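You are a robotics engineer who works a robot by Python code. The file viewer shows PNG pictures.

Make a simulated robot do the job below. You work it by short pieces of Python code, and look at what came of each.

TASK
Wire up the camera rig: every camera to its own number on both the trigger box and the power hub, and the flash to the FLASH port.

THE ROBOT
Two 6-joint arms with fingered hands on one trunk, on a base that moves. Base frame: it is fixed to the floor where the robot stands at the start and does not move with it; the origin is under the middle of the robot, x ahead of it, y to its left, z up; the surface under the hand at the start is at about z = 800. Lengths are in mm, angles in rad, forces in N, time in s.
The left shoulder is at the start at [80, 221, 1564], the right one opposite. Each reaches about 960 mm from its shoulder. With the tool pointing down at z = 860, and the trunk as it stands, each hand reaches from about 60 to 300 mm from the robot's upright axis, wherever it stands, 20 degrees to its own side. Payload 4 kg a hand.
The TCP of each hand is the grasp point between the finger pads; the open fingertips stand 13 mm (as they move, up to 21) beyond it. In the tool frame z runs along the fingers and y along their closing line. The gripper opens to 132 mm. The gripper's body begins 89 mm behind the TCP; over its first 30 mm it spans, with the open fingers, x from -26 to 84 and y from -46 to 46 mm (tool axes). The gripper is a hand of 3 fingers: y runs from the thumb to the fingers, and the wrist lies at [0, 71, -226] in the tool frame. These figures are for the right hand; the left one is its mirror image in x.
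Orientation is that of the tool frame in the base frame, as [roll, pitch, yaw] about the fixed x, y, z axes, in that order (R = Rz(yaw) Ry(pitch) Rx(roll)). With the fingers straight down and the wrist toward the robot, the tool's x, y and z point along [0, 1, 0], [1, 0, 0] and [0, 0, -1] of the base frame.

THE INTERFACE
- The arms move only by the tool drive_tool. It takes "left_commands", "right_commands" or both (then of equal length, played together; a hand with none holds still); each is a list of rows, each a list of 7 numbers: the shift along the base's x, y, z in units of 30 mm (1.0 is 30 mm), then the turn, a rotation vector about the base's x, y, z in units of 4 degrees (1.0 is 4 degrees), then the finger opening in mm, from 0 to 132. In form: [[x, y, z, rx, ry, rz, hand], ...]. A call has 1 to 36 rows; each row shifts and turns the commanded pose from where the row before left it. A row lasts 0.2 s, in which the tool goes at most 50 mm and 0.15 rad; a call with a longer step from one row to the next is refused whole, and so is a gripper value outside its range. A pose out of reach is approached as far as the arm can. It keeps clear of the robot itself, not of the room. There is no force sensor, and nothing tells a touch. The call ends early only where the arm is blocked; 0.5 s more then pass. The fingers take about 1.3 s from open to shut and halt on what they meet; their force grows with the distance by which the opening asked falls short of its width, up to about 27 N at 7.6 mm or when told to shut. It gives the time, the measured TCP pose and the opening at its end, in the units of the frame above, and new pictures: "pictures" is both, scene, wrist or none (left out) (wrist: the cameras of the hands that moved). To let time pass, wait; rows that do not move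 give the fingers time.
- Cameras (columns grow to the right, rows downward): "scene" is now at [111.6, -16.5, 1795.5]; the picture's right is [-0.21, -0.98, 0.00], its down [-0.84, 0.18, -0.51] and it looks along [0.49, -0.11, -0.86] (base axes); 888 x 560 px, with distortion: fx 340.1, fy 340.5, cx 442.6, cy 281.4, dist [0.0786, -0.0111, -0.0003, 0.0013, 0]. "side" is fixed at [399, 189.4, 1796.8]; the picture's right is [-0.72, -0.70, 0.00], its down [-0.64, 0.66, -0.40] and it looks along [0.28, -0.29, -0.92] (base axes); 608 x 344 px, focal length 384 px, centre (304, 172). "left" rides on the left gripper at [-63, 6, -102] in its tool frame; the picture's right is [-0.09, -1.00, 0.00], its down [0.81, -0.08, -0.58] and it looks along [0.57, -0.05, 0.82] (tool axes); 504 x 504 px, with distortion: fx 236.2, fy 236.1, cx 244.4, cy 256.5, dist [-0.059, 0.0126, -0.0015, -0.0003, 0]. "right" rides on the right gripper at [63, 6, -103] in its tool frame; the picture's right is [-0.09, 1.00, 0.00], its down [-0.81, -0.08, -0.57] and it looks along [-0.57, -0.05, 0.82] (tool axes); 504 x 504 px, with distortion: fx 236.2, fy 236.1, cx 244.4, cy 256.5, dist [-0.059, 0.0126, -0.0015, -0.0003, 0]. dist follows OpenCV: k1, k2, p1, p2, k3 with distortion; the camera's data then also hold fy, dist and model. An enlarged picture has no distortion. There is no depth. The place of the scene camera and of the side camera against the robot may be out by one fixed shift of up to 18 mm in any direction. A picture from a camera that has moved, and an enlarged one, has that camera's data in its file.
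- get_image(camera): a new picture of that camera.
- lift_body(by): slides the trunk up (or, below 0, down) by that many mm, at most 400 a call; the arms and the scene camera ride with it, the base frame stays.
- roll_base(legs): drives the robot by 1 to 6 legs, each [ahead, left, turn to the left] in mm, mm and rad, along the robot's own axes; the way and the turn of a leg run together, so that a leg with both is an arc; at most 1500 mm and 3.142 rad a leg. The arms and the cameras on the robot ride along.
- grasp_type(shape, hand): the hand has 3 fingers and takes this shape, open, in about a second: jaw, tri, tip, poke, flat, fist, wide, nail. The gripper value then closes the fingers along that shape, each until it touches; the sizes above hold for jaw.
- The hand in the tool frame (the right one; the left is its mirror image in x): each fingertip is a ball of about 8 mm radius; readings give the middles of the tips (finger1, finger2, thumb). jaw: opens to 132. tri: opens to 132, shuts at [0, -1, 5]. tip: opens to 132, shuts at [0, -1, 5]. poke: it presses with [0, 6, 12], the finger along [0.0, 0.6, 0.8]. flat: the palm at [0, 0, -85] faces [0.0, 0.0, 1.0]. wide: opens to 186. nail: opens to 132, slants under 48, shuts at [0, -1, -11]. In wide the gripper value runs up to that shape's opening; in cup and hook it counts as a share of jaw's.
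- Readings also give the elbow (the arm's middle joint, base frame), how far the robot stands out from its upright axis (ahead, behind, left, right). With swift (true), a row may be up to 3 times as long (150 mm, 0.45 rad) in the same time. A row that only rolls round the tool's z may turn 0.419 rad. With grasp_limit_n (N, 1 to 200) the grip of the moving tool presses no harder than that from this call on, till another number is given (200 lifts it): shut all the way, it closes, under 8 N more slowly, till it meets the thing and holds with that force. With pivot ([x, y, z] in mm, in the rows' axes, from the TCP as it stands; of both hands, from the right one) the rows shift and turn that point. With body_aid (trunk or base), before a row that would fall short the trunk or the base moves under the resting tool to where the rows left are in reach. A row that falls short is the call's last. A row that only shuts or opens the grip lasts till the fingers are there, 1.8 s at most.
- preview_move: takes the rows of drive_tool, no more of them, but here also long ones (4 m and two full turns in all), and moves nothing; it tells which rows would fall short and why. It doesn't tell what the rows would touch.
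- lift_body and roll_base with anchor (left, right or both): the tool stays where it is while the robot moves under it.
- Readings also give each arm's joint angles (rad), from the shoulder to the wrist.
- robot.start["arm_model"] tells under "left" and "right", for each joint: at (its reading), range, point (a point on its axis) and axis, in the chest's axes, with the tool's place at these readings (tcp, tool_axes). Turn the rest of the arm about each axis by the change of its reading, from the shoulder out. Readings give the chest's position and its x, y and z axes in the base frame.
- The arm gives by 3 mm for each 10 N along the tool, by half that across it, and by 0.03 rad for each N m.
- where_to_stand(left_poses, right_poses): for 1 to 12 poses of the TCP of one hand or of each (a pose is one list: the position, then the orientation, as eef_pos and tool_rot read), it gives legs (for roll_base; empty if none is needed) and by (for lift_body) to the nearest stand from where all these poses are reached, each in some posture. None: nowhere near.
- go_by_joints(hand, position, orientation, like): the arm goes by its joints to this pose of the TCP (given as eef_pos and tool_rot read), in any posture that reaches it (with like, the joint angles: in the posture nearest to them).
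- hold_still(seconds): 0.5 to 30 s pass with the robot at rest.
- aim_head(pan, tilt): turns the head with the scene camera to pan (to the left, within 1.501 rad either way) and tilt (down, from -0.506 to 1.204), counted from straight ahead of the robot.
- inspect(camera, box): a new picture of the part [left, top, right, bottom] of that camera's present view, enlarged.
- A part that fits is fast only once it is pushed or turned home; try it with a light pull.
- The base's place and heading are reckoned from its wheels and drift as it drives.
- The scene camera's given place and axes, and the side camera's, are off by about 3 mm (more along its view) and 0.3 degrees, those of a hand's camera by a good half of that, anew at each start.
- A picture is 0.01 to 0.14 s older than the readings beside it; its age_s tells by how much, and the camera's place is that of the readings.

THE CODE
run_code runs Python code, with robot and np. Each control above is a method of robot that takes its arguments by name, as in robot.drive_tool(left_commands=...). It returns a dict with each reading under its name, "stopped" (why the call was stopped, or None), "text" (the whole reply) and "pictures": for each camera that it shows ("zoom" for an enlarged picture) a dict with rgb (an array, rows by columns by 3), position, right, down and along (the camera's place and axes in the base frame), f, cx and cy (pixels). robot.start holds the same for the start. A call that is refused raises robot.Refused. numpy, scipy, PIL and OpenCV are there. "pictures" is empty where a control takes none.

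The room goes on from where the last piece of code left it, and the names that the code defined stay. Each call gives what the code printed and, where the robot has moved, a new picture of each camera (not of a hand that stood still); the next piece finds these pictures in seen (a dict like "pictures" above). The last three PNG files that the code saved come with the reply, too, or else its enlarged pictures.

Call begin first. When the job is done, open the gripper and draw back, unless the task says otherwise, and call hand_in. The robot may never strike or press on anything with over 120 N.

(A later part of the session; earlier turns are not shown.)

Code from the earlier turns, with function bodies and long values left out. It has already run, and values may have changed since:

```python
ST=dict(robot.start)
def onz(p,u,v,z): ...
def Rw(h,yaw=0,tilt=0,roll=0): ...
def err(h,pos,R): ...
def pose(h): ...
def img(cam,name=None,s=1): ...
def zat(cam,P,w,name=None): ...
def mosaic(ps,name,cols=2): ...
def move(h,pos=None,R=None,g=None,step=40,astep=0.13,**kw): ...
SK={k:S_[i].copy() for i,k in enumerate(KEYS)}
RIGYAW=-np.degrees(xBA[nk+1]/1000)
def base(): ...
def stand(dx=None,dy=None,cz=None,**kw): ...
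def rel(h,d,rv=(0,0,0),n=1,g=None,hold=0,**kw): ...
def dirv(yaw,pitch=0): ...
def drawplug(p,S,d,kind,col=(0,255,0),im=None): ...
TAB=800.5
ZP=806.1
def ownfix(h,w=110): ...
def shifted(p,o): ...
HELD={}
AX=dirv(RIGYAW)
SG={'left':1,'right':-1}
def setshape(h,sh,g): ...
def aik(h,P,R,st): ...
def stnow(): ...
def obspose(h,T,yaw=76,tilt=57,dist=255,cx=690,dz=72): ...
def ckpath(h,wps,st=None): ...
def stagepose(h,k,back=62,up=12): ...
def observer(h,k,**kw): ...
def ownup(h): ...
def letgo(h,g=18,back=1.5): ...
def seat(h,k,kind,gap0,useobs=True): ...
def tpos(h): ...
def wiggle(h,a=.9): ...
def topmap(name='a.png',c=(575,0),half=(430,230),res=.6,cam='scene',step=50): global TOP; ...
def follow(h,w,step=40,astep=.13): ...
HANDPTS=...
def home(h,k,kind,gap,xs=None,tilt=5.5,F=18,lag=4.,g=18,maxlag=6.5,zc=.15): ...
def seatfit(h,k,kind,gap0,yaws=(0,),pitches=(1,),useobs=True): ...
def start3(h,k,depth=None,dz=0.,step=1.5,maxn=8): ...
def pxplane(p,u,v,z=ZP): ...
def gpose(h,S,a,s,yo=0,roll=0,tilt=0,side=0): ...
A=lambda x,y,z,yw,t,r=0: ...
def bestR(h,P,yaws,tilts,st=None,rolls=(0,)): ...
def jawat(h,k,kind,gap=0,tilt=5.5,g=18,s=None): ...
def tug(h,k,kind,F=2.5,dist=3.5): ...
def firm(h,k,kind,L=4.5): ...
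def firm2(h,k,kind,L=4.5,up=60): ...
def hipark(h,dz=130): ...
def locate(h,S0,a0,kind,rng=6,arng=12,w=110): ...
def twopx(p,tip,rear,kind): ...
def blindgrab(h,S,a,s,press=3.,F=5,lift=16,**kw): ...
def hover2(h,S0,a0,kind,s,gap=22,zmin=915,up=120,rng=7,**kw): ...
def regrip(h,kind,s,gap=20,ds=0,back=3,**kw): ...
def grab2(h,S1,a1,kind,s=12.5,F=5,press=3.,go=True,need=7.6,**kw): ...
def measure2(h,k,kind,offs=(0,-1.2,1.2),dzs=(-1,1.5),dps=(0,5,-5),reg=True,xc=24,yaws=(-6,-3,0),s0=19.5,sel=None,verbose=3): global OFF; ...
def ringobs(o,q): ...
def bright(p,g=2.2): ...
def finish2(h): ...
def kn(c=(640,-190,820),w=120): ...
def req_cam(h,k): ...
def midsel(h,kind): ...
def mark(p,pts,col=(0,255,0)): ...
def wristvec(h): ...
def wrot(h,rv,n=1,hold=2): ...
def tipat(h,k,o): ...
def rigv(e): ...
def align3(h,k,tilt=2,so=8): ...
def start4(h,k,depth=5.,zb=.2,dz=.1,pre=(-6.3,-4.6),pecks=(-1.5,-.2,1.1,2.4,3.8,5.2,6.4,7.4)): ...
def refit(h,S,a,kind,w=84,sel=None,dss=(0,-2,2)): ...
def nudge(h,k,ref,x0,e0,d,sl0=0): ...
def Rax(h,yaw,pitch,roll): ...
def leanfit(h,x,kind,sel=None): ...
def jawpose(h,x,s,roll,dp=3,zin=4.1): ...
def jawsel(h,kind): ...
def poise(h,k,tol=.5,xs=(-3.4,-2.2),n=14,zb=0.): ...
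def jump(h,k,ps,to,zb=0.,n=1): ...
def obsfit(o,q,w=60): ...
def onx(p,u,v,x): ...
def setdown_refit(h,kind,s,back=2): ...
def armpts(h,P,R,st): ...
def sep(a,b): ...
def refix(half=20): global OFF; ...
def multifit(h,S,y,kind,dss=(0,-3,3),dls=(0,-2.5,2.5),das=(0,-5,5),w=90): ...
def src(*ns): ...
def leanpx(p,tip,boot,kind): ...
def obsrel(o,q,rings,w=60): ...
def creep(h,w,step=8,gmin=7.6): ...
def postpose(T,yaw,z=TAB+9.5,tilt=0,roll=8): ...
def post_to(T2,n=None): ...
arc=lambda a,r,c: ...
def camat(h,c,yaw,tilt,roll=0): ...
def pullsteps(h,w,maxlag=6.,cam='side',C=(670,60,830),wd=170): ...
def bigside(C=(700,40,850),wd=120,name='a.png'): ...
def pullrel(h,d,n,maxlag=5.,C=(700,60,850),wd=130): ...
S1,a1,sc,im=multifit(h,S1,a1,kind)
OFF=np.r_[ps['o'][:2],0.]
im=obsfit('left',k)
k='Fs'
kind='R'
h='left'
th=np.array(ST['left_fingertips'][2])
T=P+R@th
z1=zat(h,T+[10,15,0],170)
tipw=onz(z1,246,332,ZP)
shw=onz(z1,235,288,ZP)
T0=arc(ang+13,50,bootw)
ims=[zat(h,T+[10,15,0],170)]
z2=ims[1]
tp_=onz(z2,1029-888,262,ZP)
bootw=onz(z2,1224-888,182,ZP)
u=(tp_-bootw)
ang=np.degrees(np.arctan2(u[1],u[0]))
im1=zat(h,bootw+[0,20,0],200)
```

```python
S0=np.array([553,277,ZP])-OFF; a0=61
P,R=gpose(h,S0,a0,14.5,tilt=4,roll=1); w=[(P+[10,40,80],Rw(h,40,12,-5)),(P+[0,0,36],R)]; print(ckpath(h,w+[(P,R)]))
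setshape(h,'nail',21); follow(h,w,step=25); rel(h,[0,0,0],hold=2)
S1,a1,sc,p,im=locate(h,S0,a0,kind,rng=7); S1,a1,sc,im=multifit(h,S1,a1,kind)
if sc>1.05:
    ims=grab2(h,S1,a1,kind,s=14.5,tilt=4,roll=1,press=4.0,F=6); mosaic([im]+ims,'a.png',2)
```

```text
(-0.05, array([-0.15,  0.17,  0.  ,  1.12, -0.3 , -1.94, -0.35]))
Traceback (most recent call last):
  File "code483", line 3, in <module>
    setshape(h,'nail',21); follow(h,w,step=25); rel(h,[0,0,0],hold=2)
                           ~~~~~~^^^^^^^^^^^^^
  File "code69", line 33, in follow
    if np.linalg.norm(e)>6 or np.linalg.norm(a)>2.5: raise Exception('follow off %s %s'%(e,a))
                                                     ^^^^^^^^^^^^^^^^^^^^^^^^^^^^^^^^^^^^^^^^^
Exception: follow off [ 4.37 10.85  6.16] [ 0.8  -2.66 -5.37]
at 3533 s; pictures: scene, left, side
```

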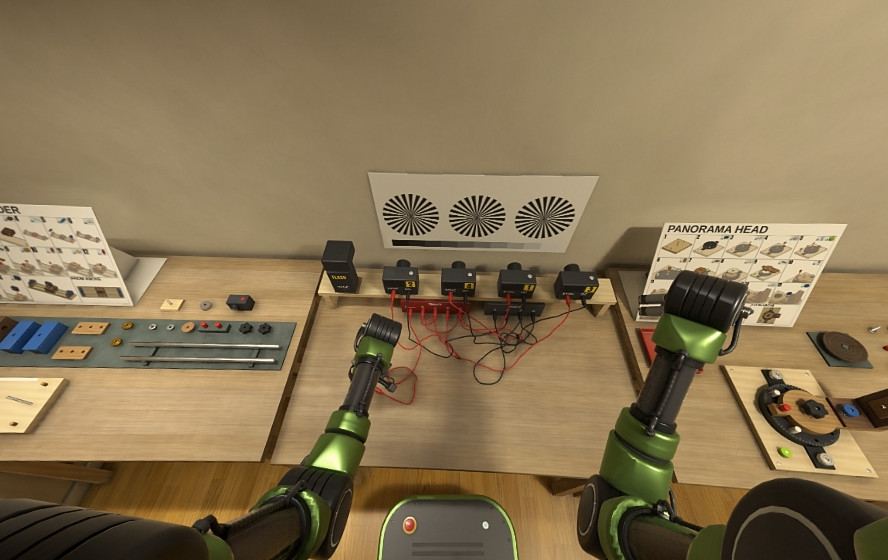

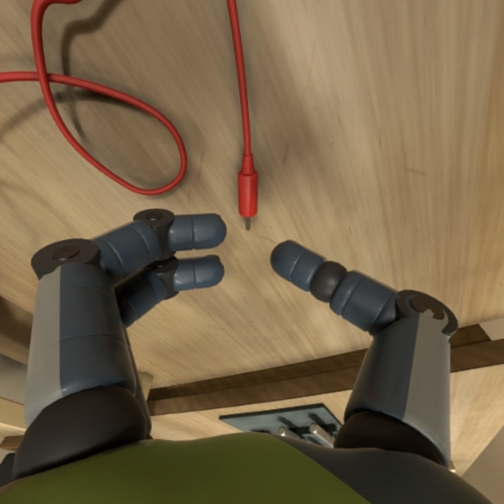

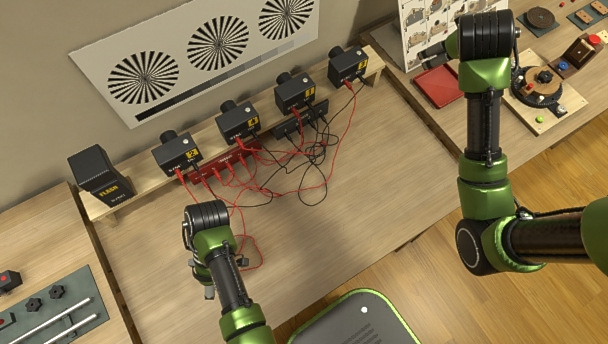

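```python
print([(cz,round(float(aik(h,P,R,np.r_[stnow()[:2],cz])[0]),2),round(float(aik(h,P+[0,0,36],R,np.r_[stnow()[:2],cz])[0]),2)) for cz in (1520,1540,1555,1570)])
stand(cz=1555); move(h,P+[0,0,36],R,step=15); rel(h,[0,0,0],hold=2)
S1,a1,sc,p,im=locate(h,S0,a0,kind,rng=7); S1,a1,sc,im=multifit(h,S1,a1,kind)
if sc>1.05:
    ims=grab2(h,S1,a1,kind,s=14.5,tilt=4,roll=1,press=4.0,F=6); mosaic([im]+ims,'a.png',2)
```

```text
[(1520, 0.07, -0.04), (1540, 0.14, 0.02), (1555, 0.2, 0.07), (1570, 0.22, 0.12)]
base [104.1   61.84   0.02] chest [ 109.68   58.49 1553.5 ]
fit [550.33 279.79 806.1   61.66  -0.  ] 1.24
grab [549.79 279.62 806.1 ] 61.7 0.96 0.96 [  0.18  -0.28 -14.13]
grab [549.39 280.89 806.1 ] 61.7 0.96 0.96 [-0.64 -0.11 -6.6 ]
down [543.69 266.89 796.9 ]
shut [543.35 267.43 797.9 ] 10.9
gap 9.4
at 3543 s; pictures: scene, right, left, side, a.png
```

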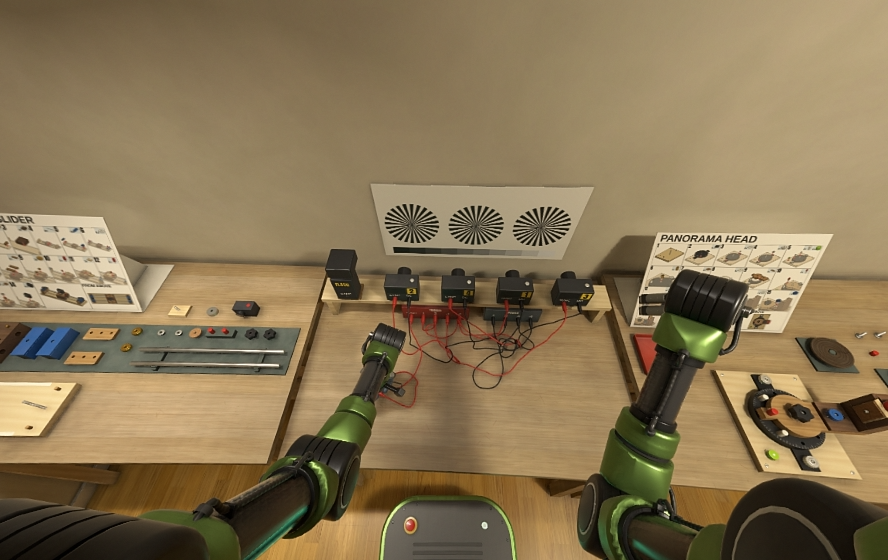

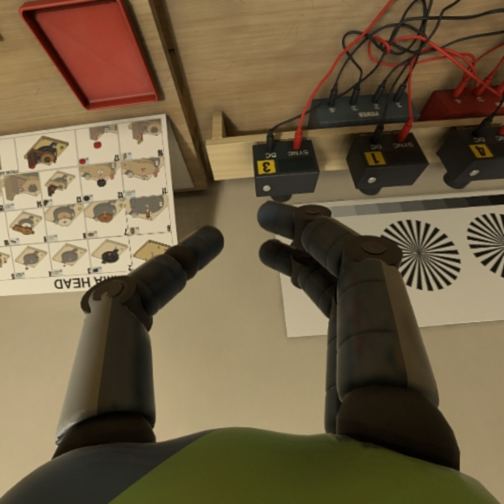

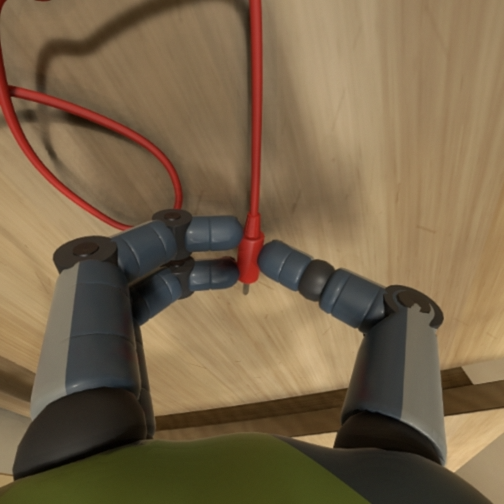

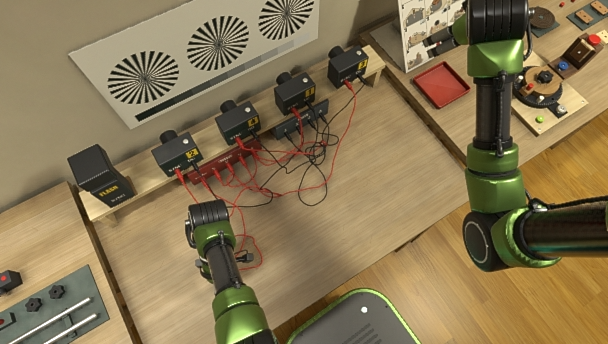

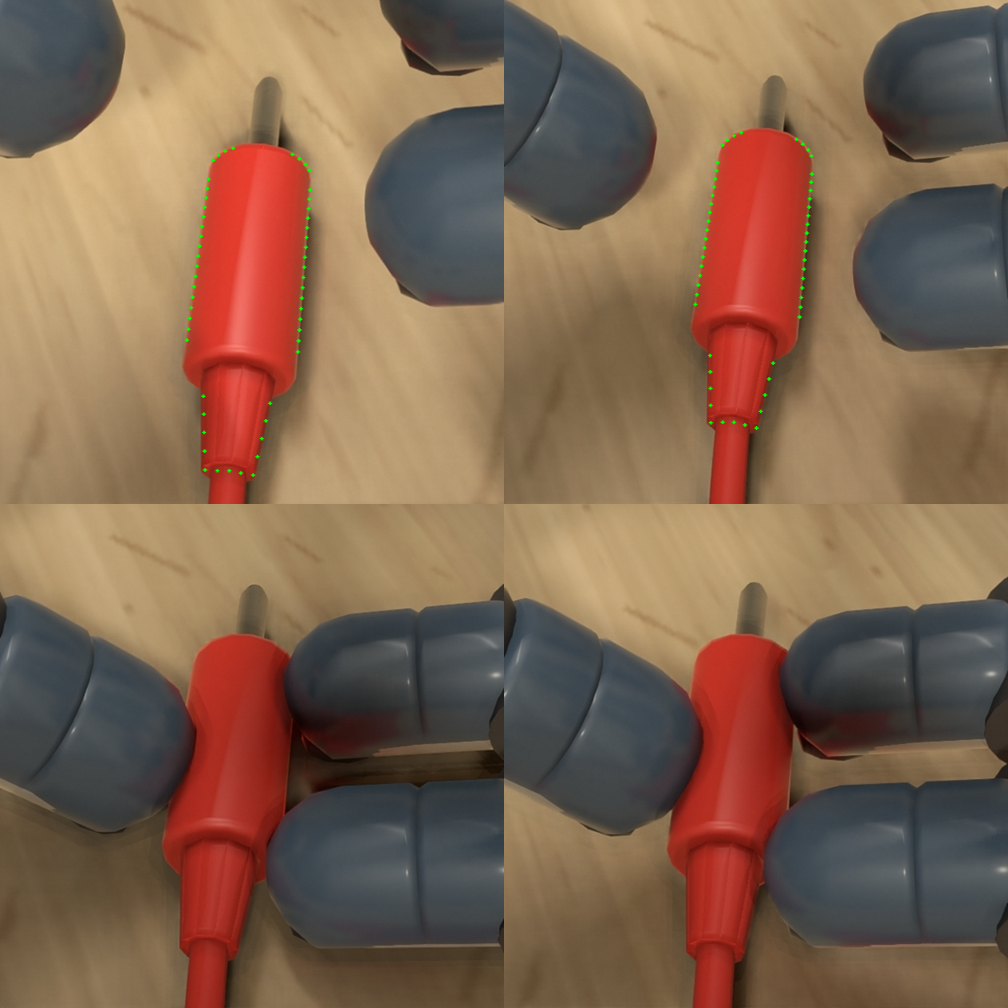

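```python
w=[A(575,315,825,52,6,-4),A(610,350,850,42,6,-4),A(635,375,890,32,6,-4)]; print(ckpath(h,w))
if creep(h,w,gmin=7.2,step=9):
    stand(cz=1490)
    w=[A(675,395,850,22,6,-2),A(700,400,900,10,6,0)]; print(ckpath(h,w)); creep(h,w,gmin=7.0,step=9)
mosaic([ownfix(h),img(h)],'b.png'); bigside((660,250,830),220,'a.png')
```

```text
(0.15, array([ 0.07,  0.24,  0.  ,  1.22, -0.6 , -1.68, -1.04]))
[575. 315. 825.] 9.3
[611. 352. 851.] 9.3
[635. 374. 889.] 8.7
base [104.1   61.84   0.02] chest [ 109.8    60.48 1490.  ]
(0.34, array([ 0.09,  0.35,  0.  ,  1.26, -0.7 , -1.58, -1.46]))
[675. 395. 848.] 8.7
[702. 400. 901.] 8.7
at 3553 s; pictures: scene, right, left, side, b.png, a.png
```

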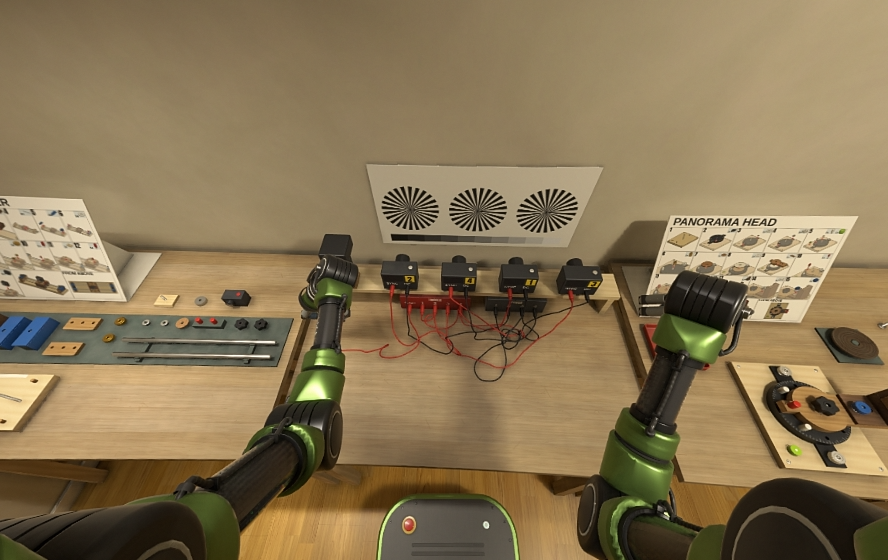

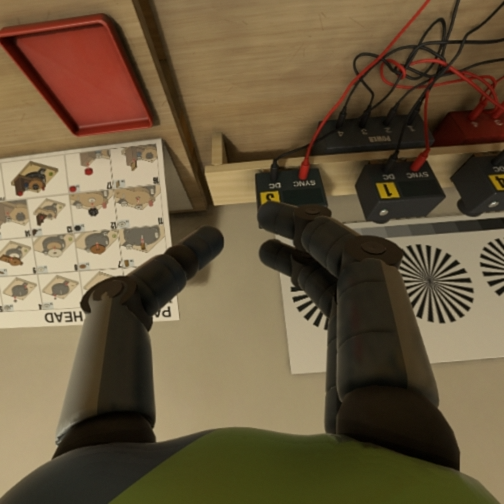

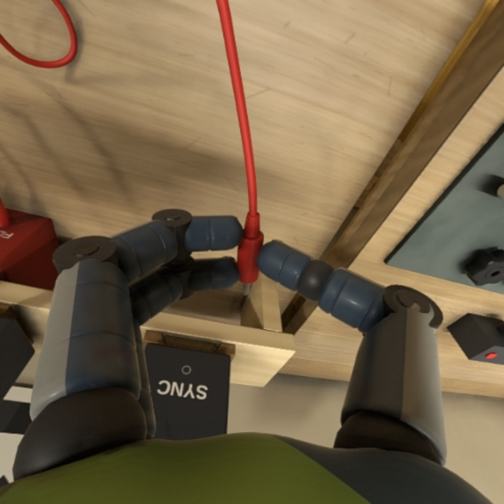

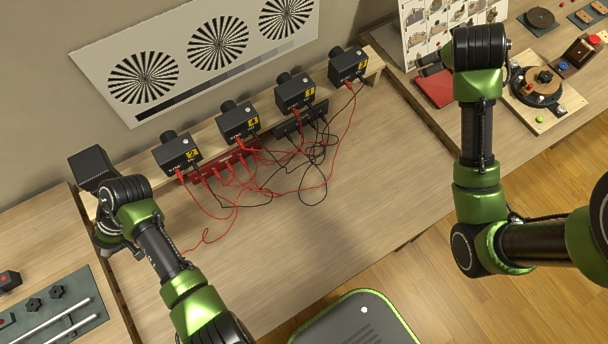

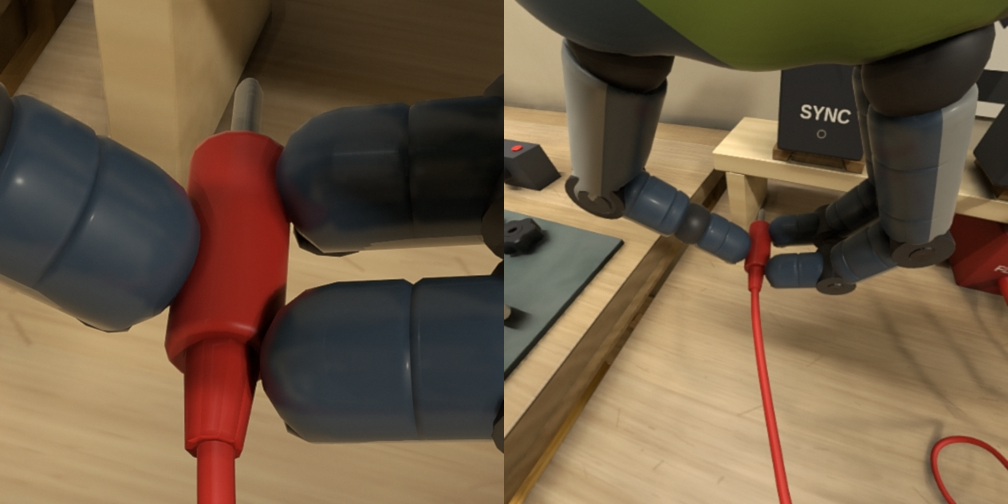

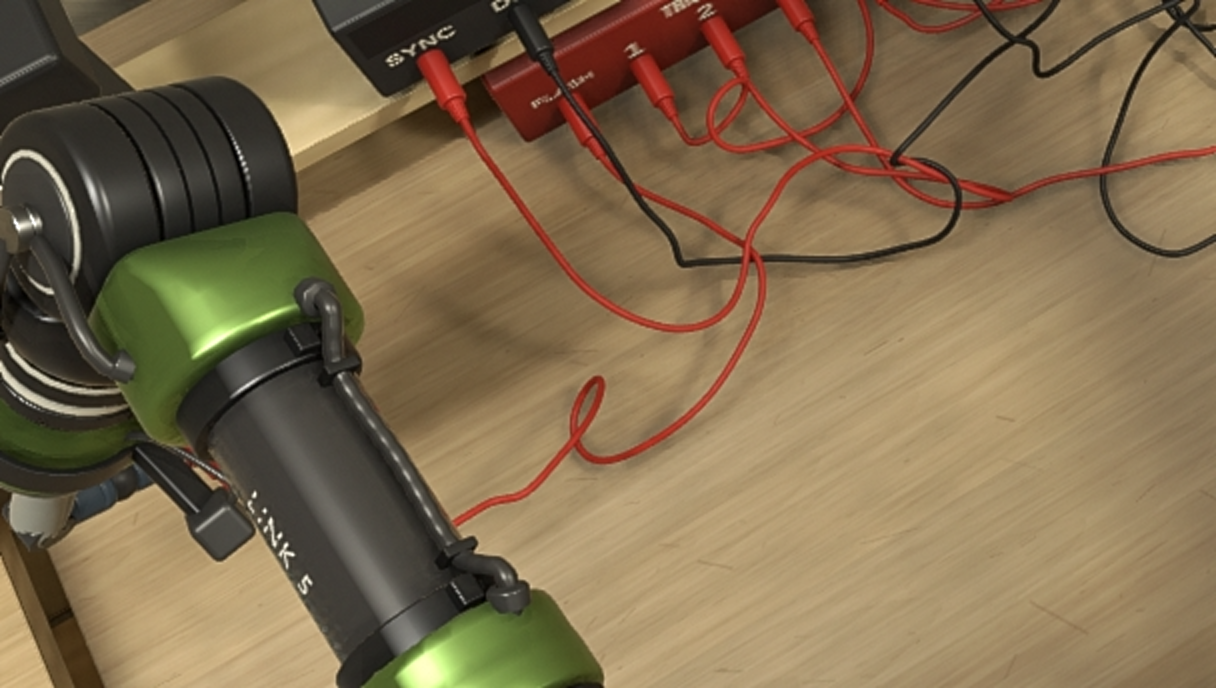

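```python
P,R=stagepose(h,k,up=5,back=32); R=Rw(h,RIGYAW-10,6,0)
if creep(h,[(P,R)],gmin=6.8,step=9):
    observer(h,k,dz=80,cx=700)
    r=measure2(h,k,kind,s0=14.5,xc=21,sel=midsel(h,kind)); print(HELD[h]); mosaic(r,'a.png')
```

```text
[731. 383. 925.] 8.7
obs path 0.19
!! move off right [-6.49  0.37 -1.  ] [0.03 0.08 0.14] []
reg [ 2.95 -4.38  0.41] ['Fs'] [ 3.53 -4.55  0.02] ['Fs']
in hand [16.66 -0.88 -6.99] tip [30.35 -1.37 -6.97] [-8.39  5.94] q 0.93 [0.94 1.  ] 0
in hand [16.66 -0.88 -6.97] tip [30.35 -1.38 -7.02] [-8.39  6.27] q 0.93 [0.94 1.  ] 0
in hand [16.62 -0.87 -7.06] tip [30.31 -1.37 -7.04] [-8.41  5.94] q 0.91 [0.94 1.  ] 0
{'kind': 'R', 'S': array([16.66, -0.88, -6.99]), 'd': array([ 1.  , -0.04,  0.  ])}
at 3562 s; pictures: scene, right, left, side, a.png
```

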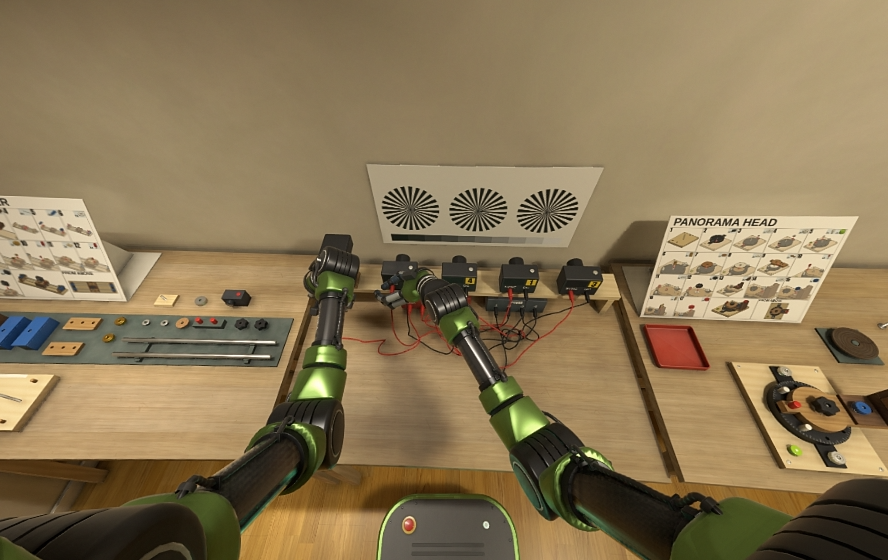

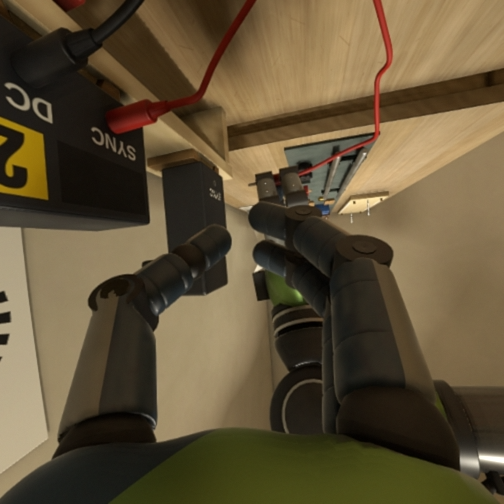

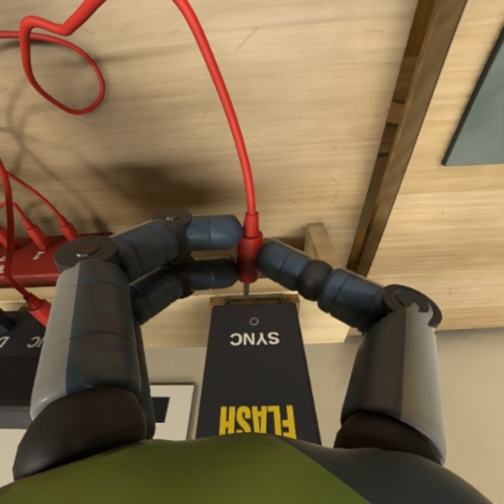

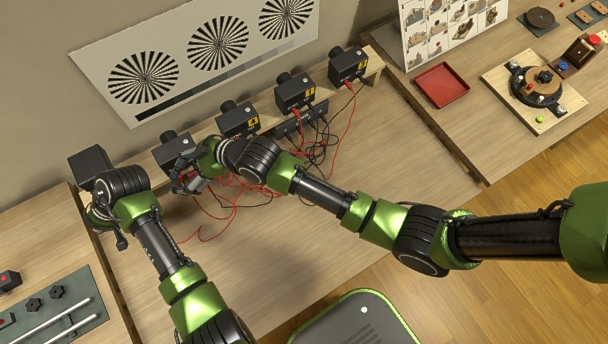

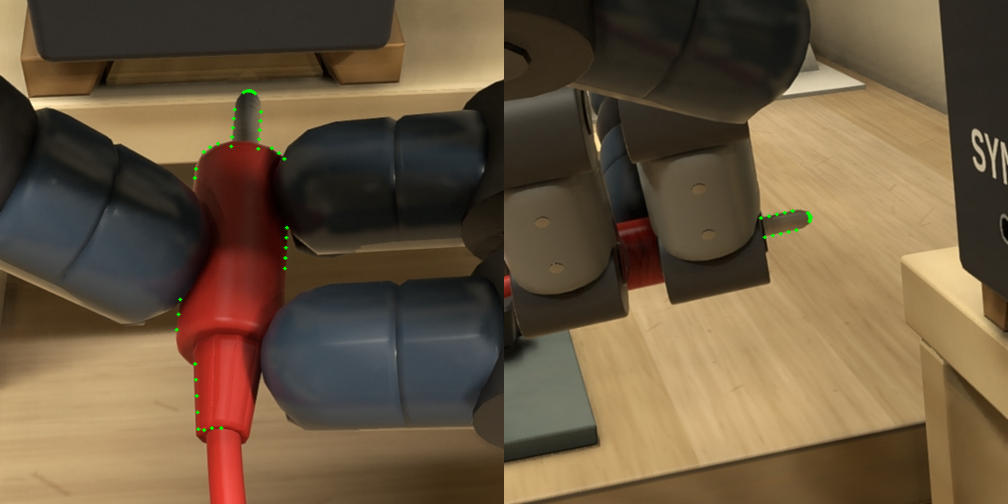

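```python
Po,Ro=obspose('right',SK[k]-OFF,dz=80,cx=700); print('observer error',err('right',Po,Ro),base())
align3(h,k,4); print(ST[h+'_finger_gap']); ps=poise(h,k)
p=zat(h,pose(h)[0]+pose(h)[1]@HELD[h]['S']-4*AX,100); H=HELD[h]; S=p['tp']+p['tR']@H['S']; d=p['tR']@H['d']; q=dict(p); q['rgb']=bright(p)
mosaic([drawplug(q,S,d,'R'),q,zat('right',SK[k]+[0,0,100],130)],'a.png',3); print(ST[h+'_finger_gap'])
```

```text
observer error (array([-6.25, -0.4 , -1.3 ]), array([ 0.  , -0.02,  0.16])) [104.1   61.84   0.02]
align [-40.02  -2.96   9.02] [-8.39  5.94] hand [-2.9  4.   0.2]
8.2
poise [-7.9 -0.8 0.3] [-6.3 -0.7 0.0] [-6.4 -0.6 -0.3] [-3.5 1.1 -0.4] [-2.8 0.5 0.0] [-2.9 0.3 -0.6] [-2.2 1.4 -0.1] [-3.0 0.9 -0.6] [-3.2 -0.6 0.4] [-3.7 -0.6 0.4] [-1.8 -0.6 -0.6] [-2.6 -0.3 -0.0] reg [[2.9, -5.3, 0.2], [2.9, -4.4, 0.3], [3.4, -3.8, 0.8]]
7.8
at 3572 s; pictures: scene, left, side, a.png
```

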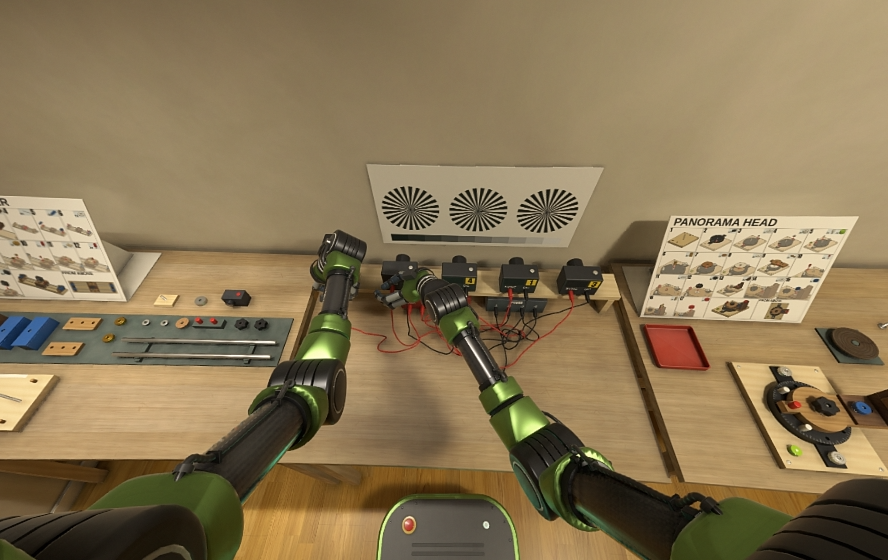

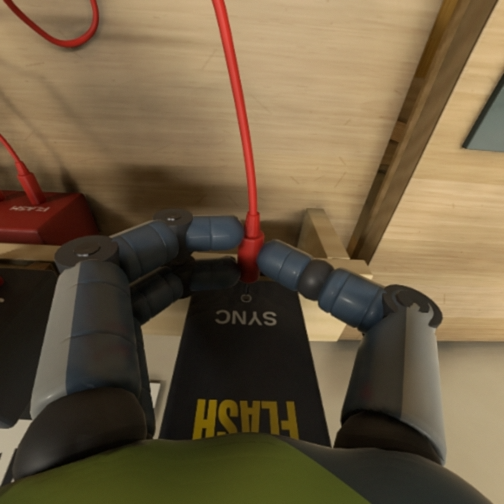

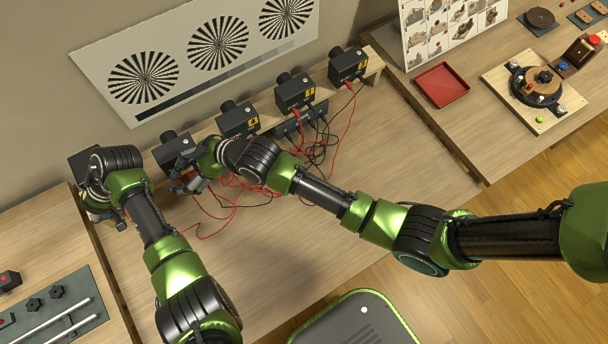

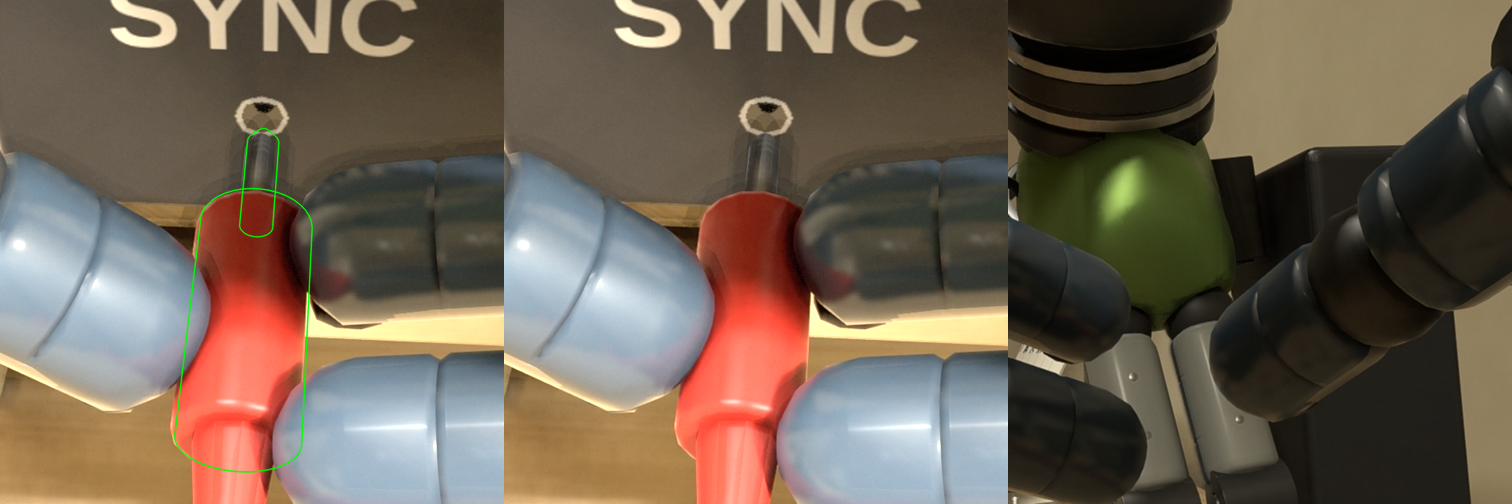

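```python
dep,sl,ims=jump(h,k,ps,5.8,zb=0.2)
mosaic([bright(i) if isinstance(i,dict) else i for i in ims],'a.png',2)
x0=tpos('right'); rel('right',[-10,0,0],n=2,hold=3); print('observer moved',tpos('right')-x0)
```

```text
jump to [4.41 0.19 0.31] slip 0.6 (q 1.00) depth 3.8 gap 7.8
observer moved [-8.34 -1.05 -0.7 ]
at 3574 s; pictures: scene, right, left, side, a.png
```

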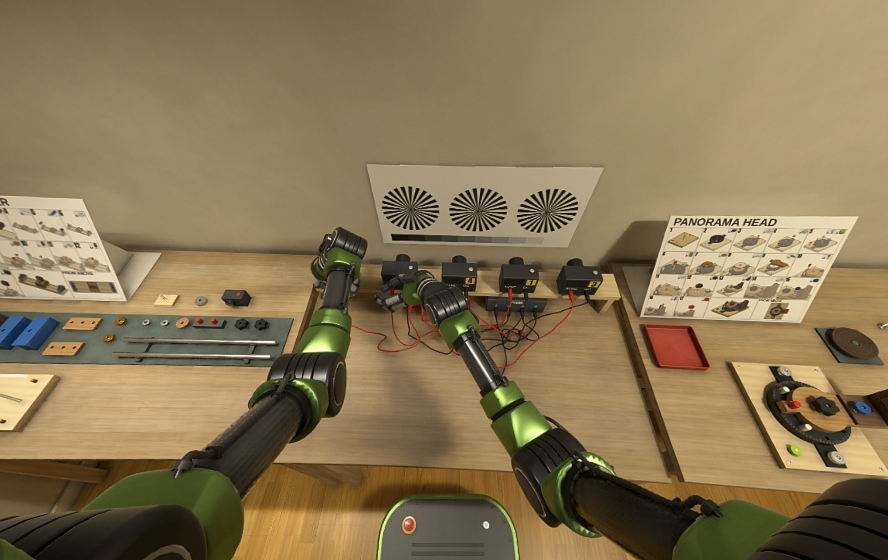

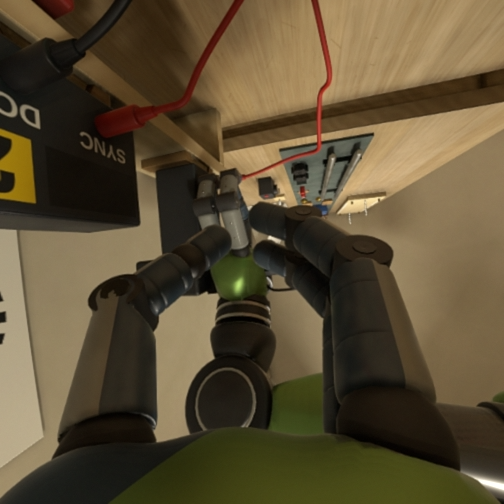

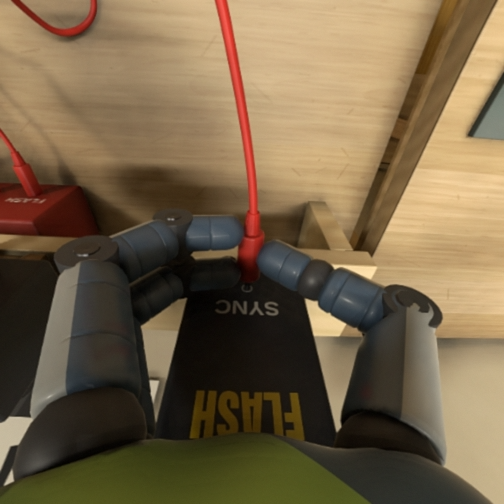

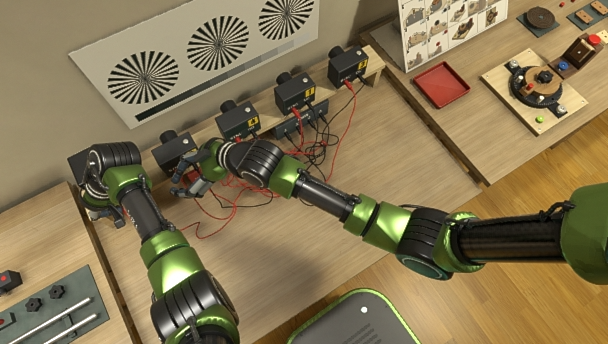

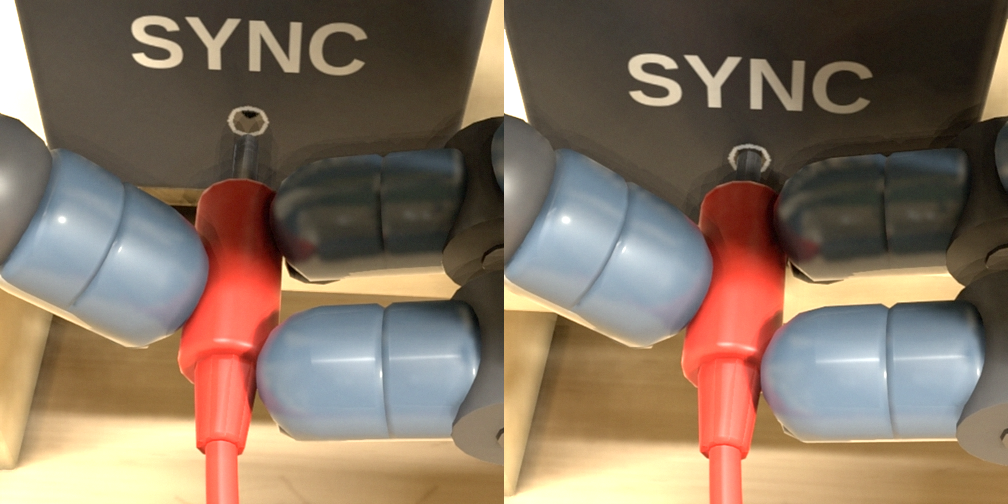

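```python
dep2,sl2,ims=jump(h,k,ps,7.3,zb=.2)
OFF=np.r_[ps['o'][:2],0.]; print(OFF)
if dep2-sl>3.2:
    letgo(h,back=.3); gap,xs,im2=seatfit(h,k,kind,13.7-(dep2-sl),pitches=(1,6))
    mosaic([bright(i) if isinstance(i,dict) else i for i in ims]+list(im2),'a.png',2)
```

```text
jump to [6.96 0.64 0.25] slip 0.0 (q 0.99) depth 7.0 gap 8.0
[ 3.07 -4.46  0.  ]
seat Fs gap 8.5 lat 0.8 z -0.1 angles [-1.69  3.71] tip [5.16 0.53 0.74] q 0.94 sc 1.90 [] []
at 3580 s; pictures: scene, left, side, a.png
```

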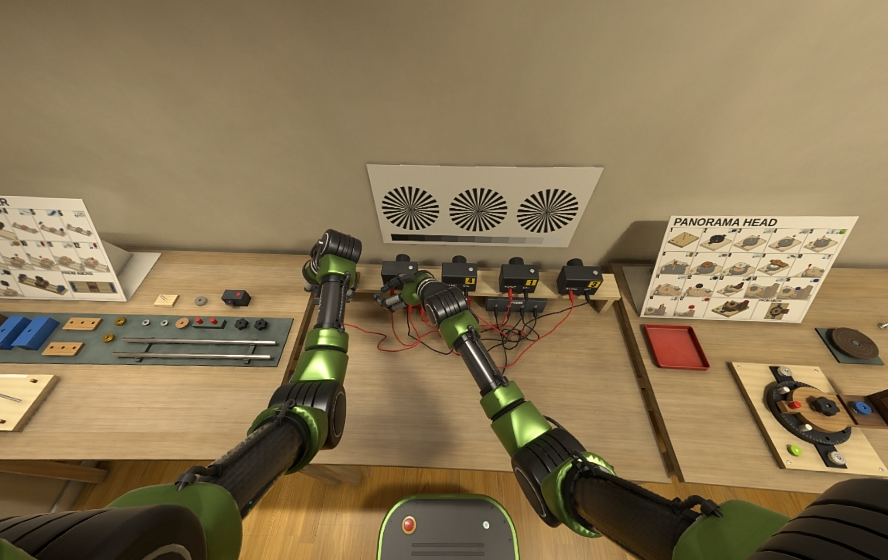

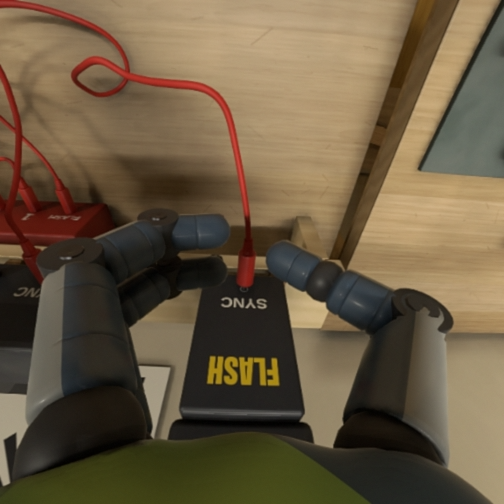

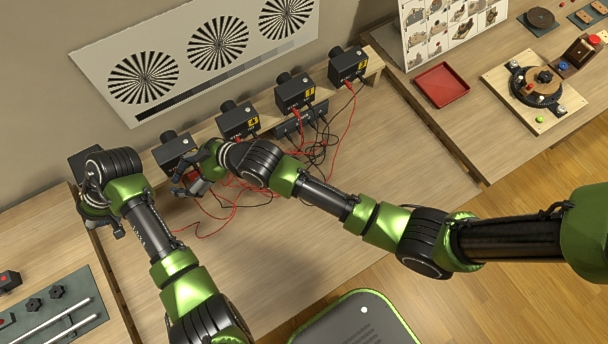

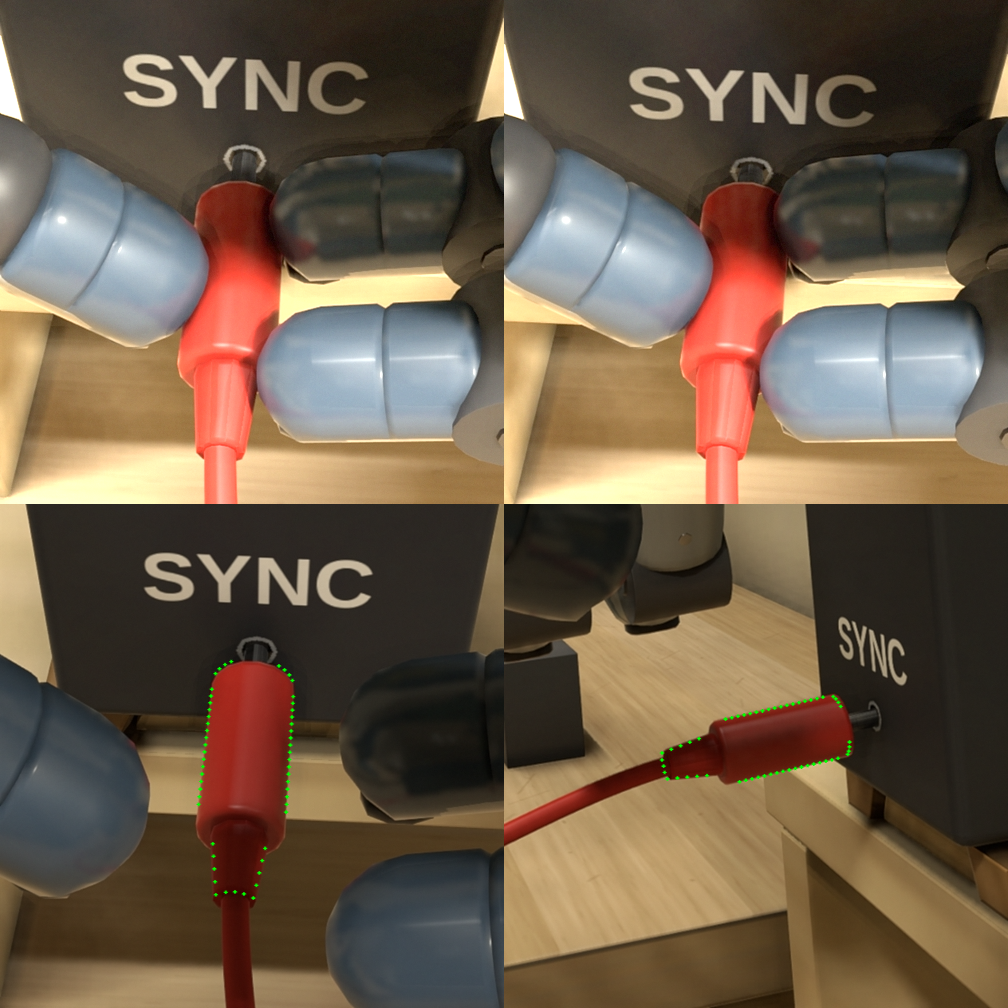

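```python
ims=home(h,k,kind,gap-.3,xs,tilt=7.5)
gap,xs,im2=seat(h,k,kind,0); im=obsfit('right',k)
mosaic([bright(i) if isinstance(i,dict) else i for i in ims]+list(im2)+[im],'a.png',3)
```

```text
regrip error [-0.17  0.66 -0.24] [ 0.71 -0.45  0.76] droop [ 0.01  0.5  -2.09]
push 6.0:[3.1, -0.0, -1.8] 9.7:[8.2, -0.0, -1.8] 12.7:[8.8, 0.5, -1.7] gap was 7.5 5.8
seat Fs gap -0.1 lat 0.6 z 0.3 angles [0.6  0.84] q 0.96 [] []
Fs obs [-0.22  0.02  0.35] [-0.72  0.85] 0.95
at 3608 s; pictures: scene, left, side, a.png
```

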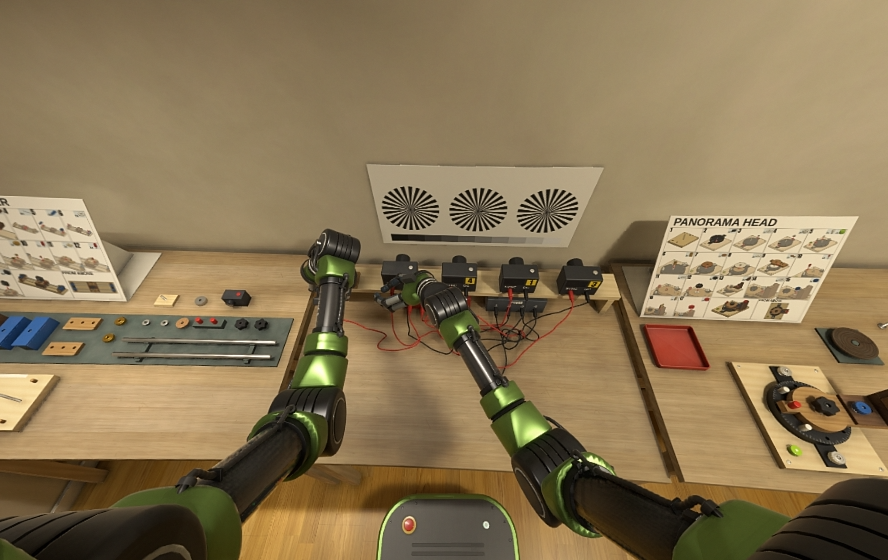

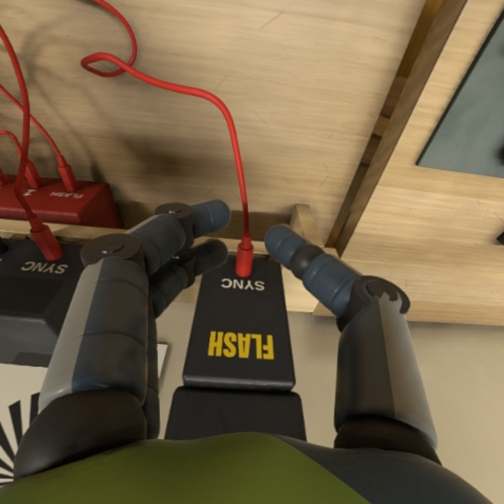

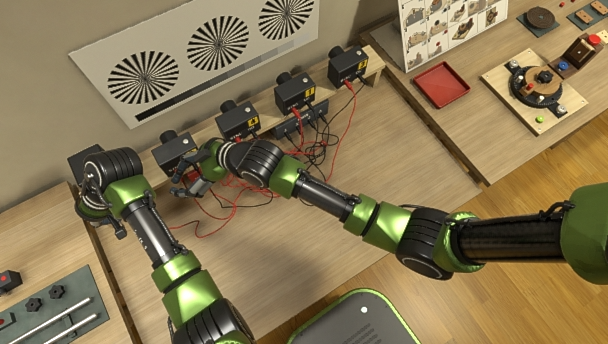

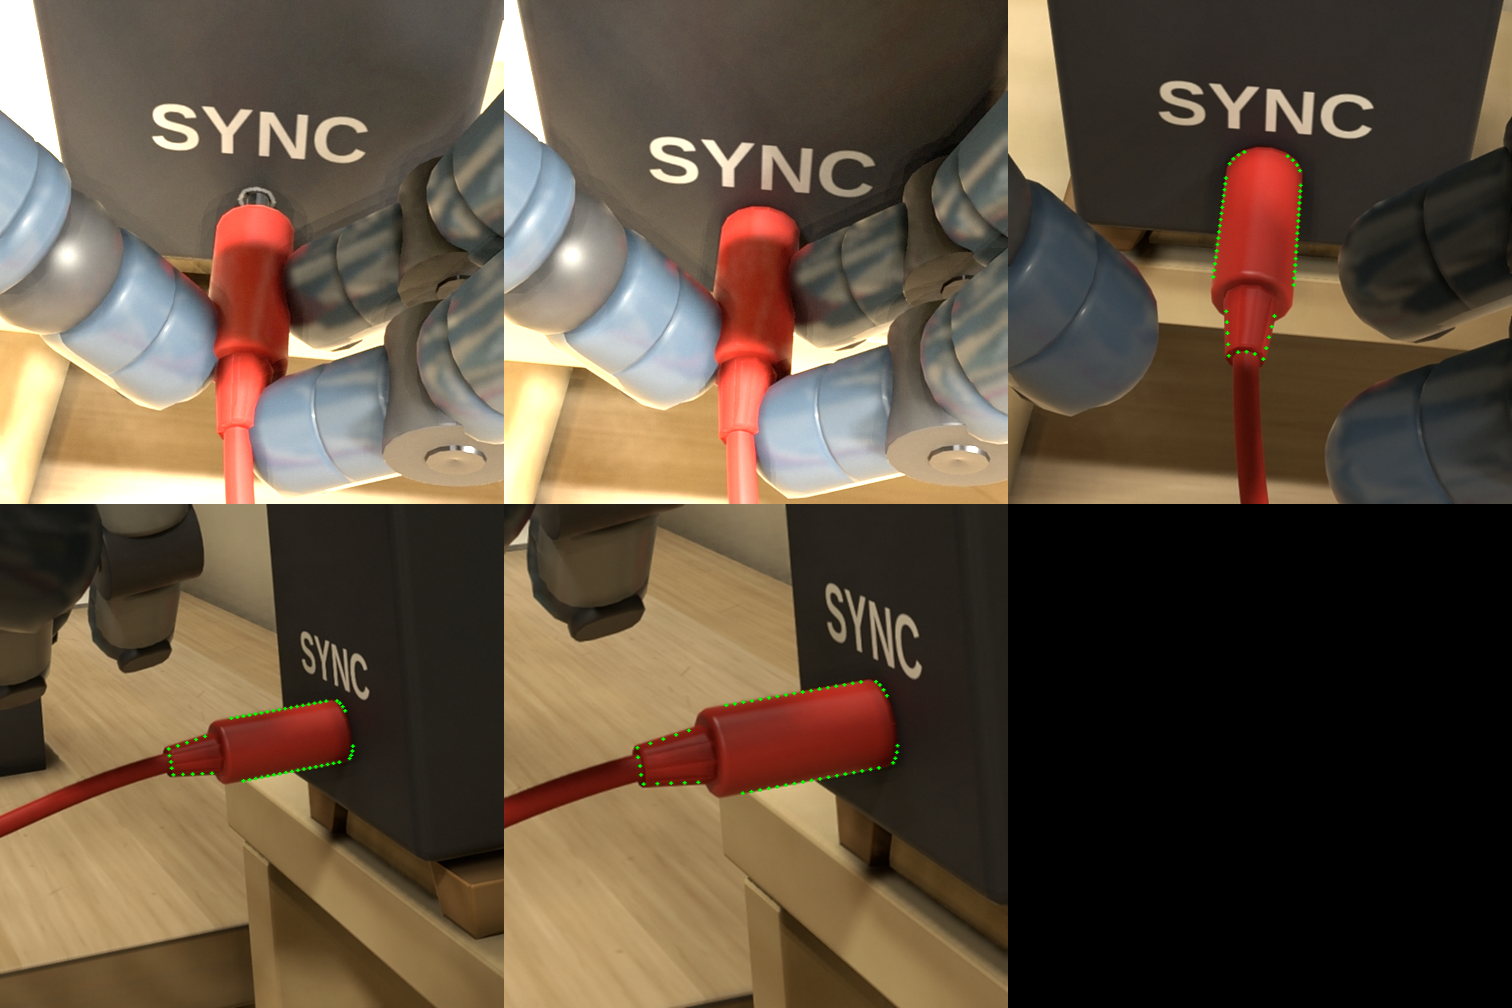

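```python
def firmt(h,k,kind,L=4.5,tilt=5.5,dz=0.):
    jawat(h,k,kind,tilt=tilt); rel(h,[0,0,0],g=0,grasp_limit_n=18,hold=2); a=ownup(h); x0=tpos(h)
    rel(h,L*AX+[0,0,.15*L+dz],n=4,hold=2); wiggle(h); d=tpos(h)-x0; b=ownup(h); rel(h,-(L-.7)*AX-[0,0,.15*L+dz],n=2,hold=1)
    rel(h,[0,0,0],g=0,grasp_limit_n=2.5,hold=3); x1=tpos(h); rel(h,-3.5*AX,n=3,hold=3); c=ownup(h); print(k,'push moved',d,'pull moved',tpos(h)-x1,'gap',ST[h+'_finger_gap']); letgo(h,back=0); return [a,b,c]
ims=firmt(h,k,kind,tilt=7.5)
gap,xs,im2=seat(h,k,kind,0); im=obsfit('right',k)
mosaic([bright(i) if isinstance(i,dict) else i for i in ims]+list(im2)+[im],'a.png',3)
```

```text
Fs push moved [ 1.05  1.2  -0.61] pull moved [-3.3   0.47  0.79] gap 5.7
seat Fs gap 0.9 lat 0.7 z 0.6 angles [-1.35  0.05] q 0.95 [] []
Fs obs [-1.01  0.02  0.82] [-0.76 -0.39] 0.98
at 3629 s; pictures: scene, left, side, a.png
```

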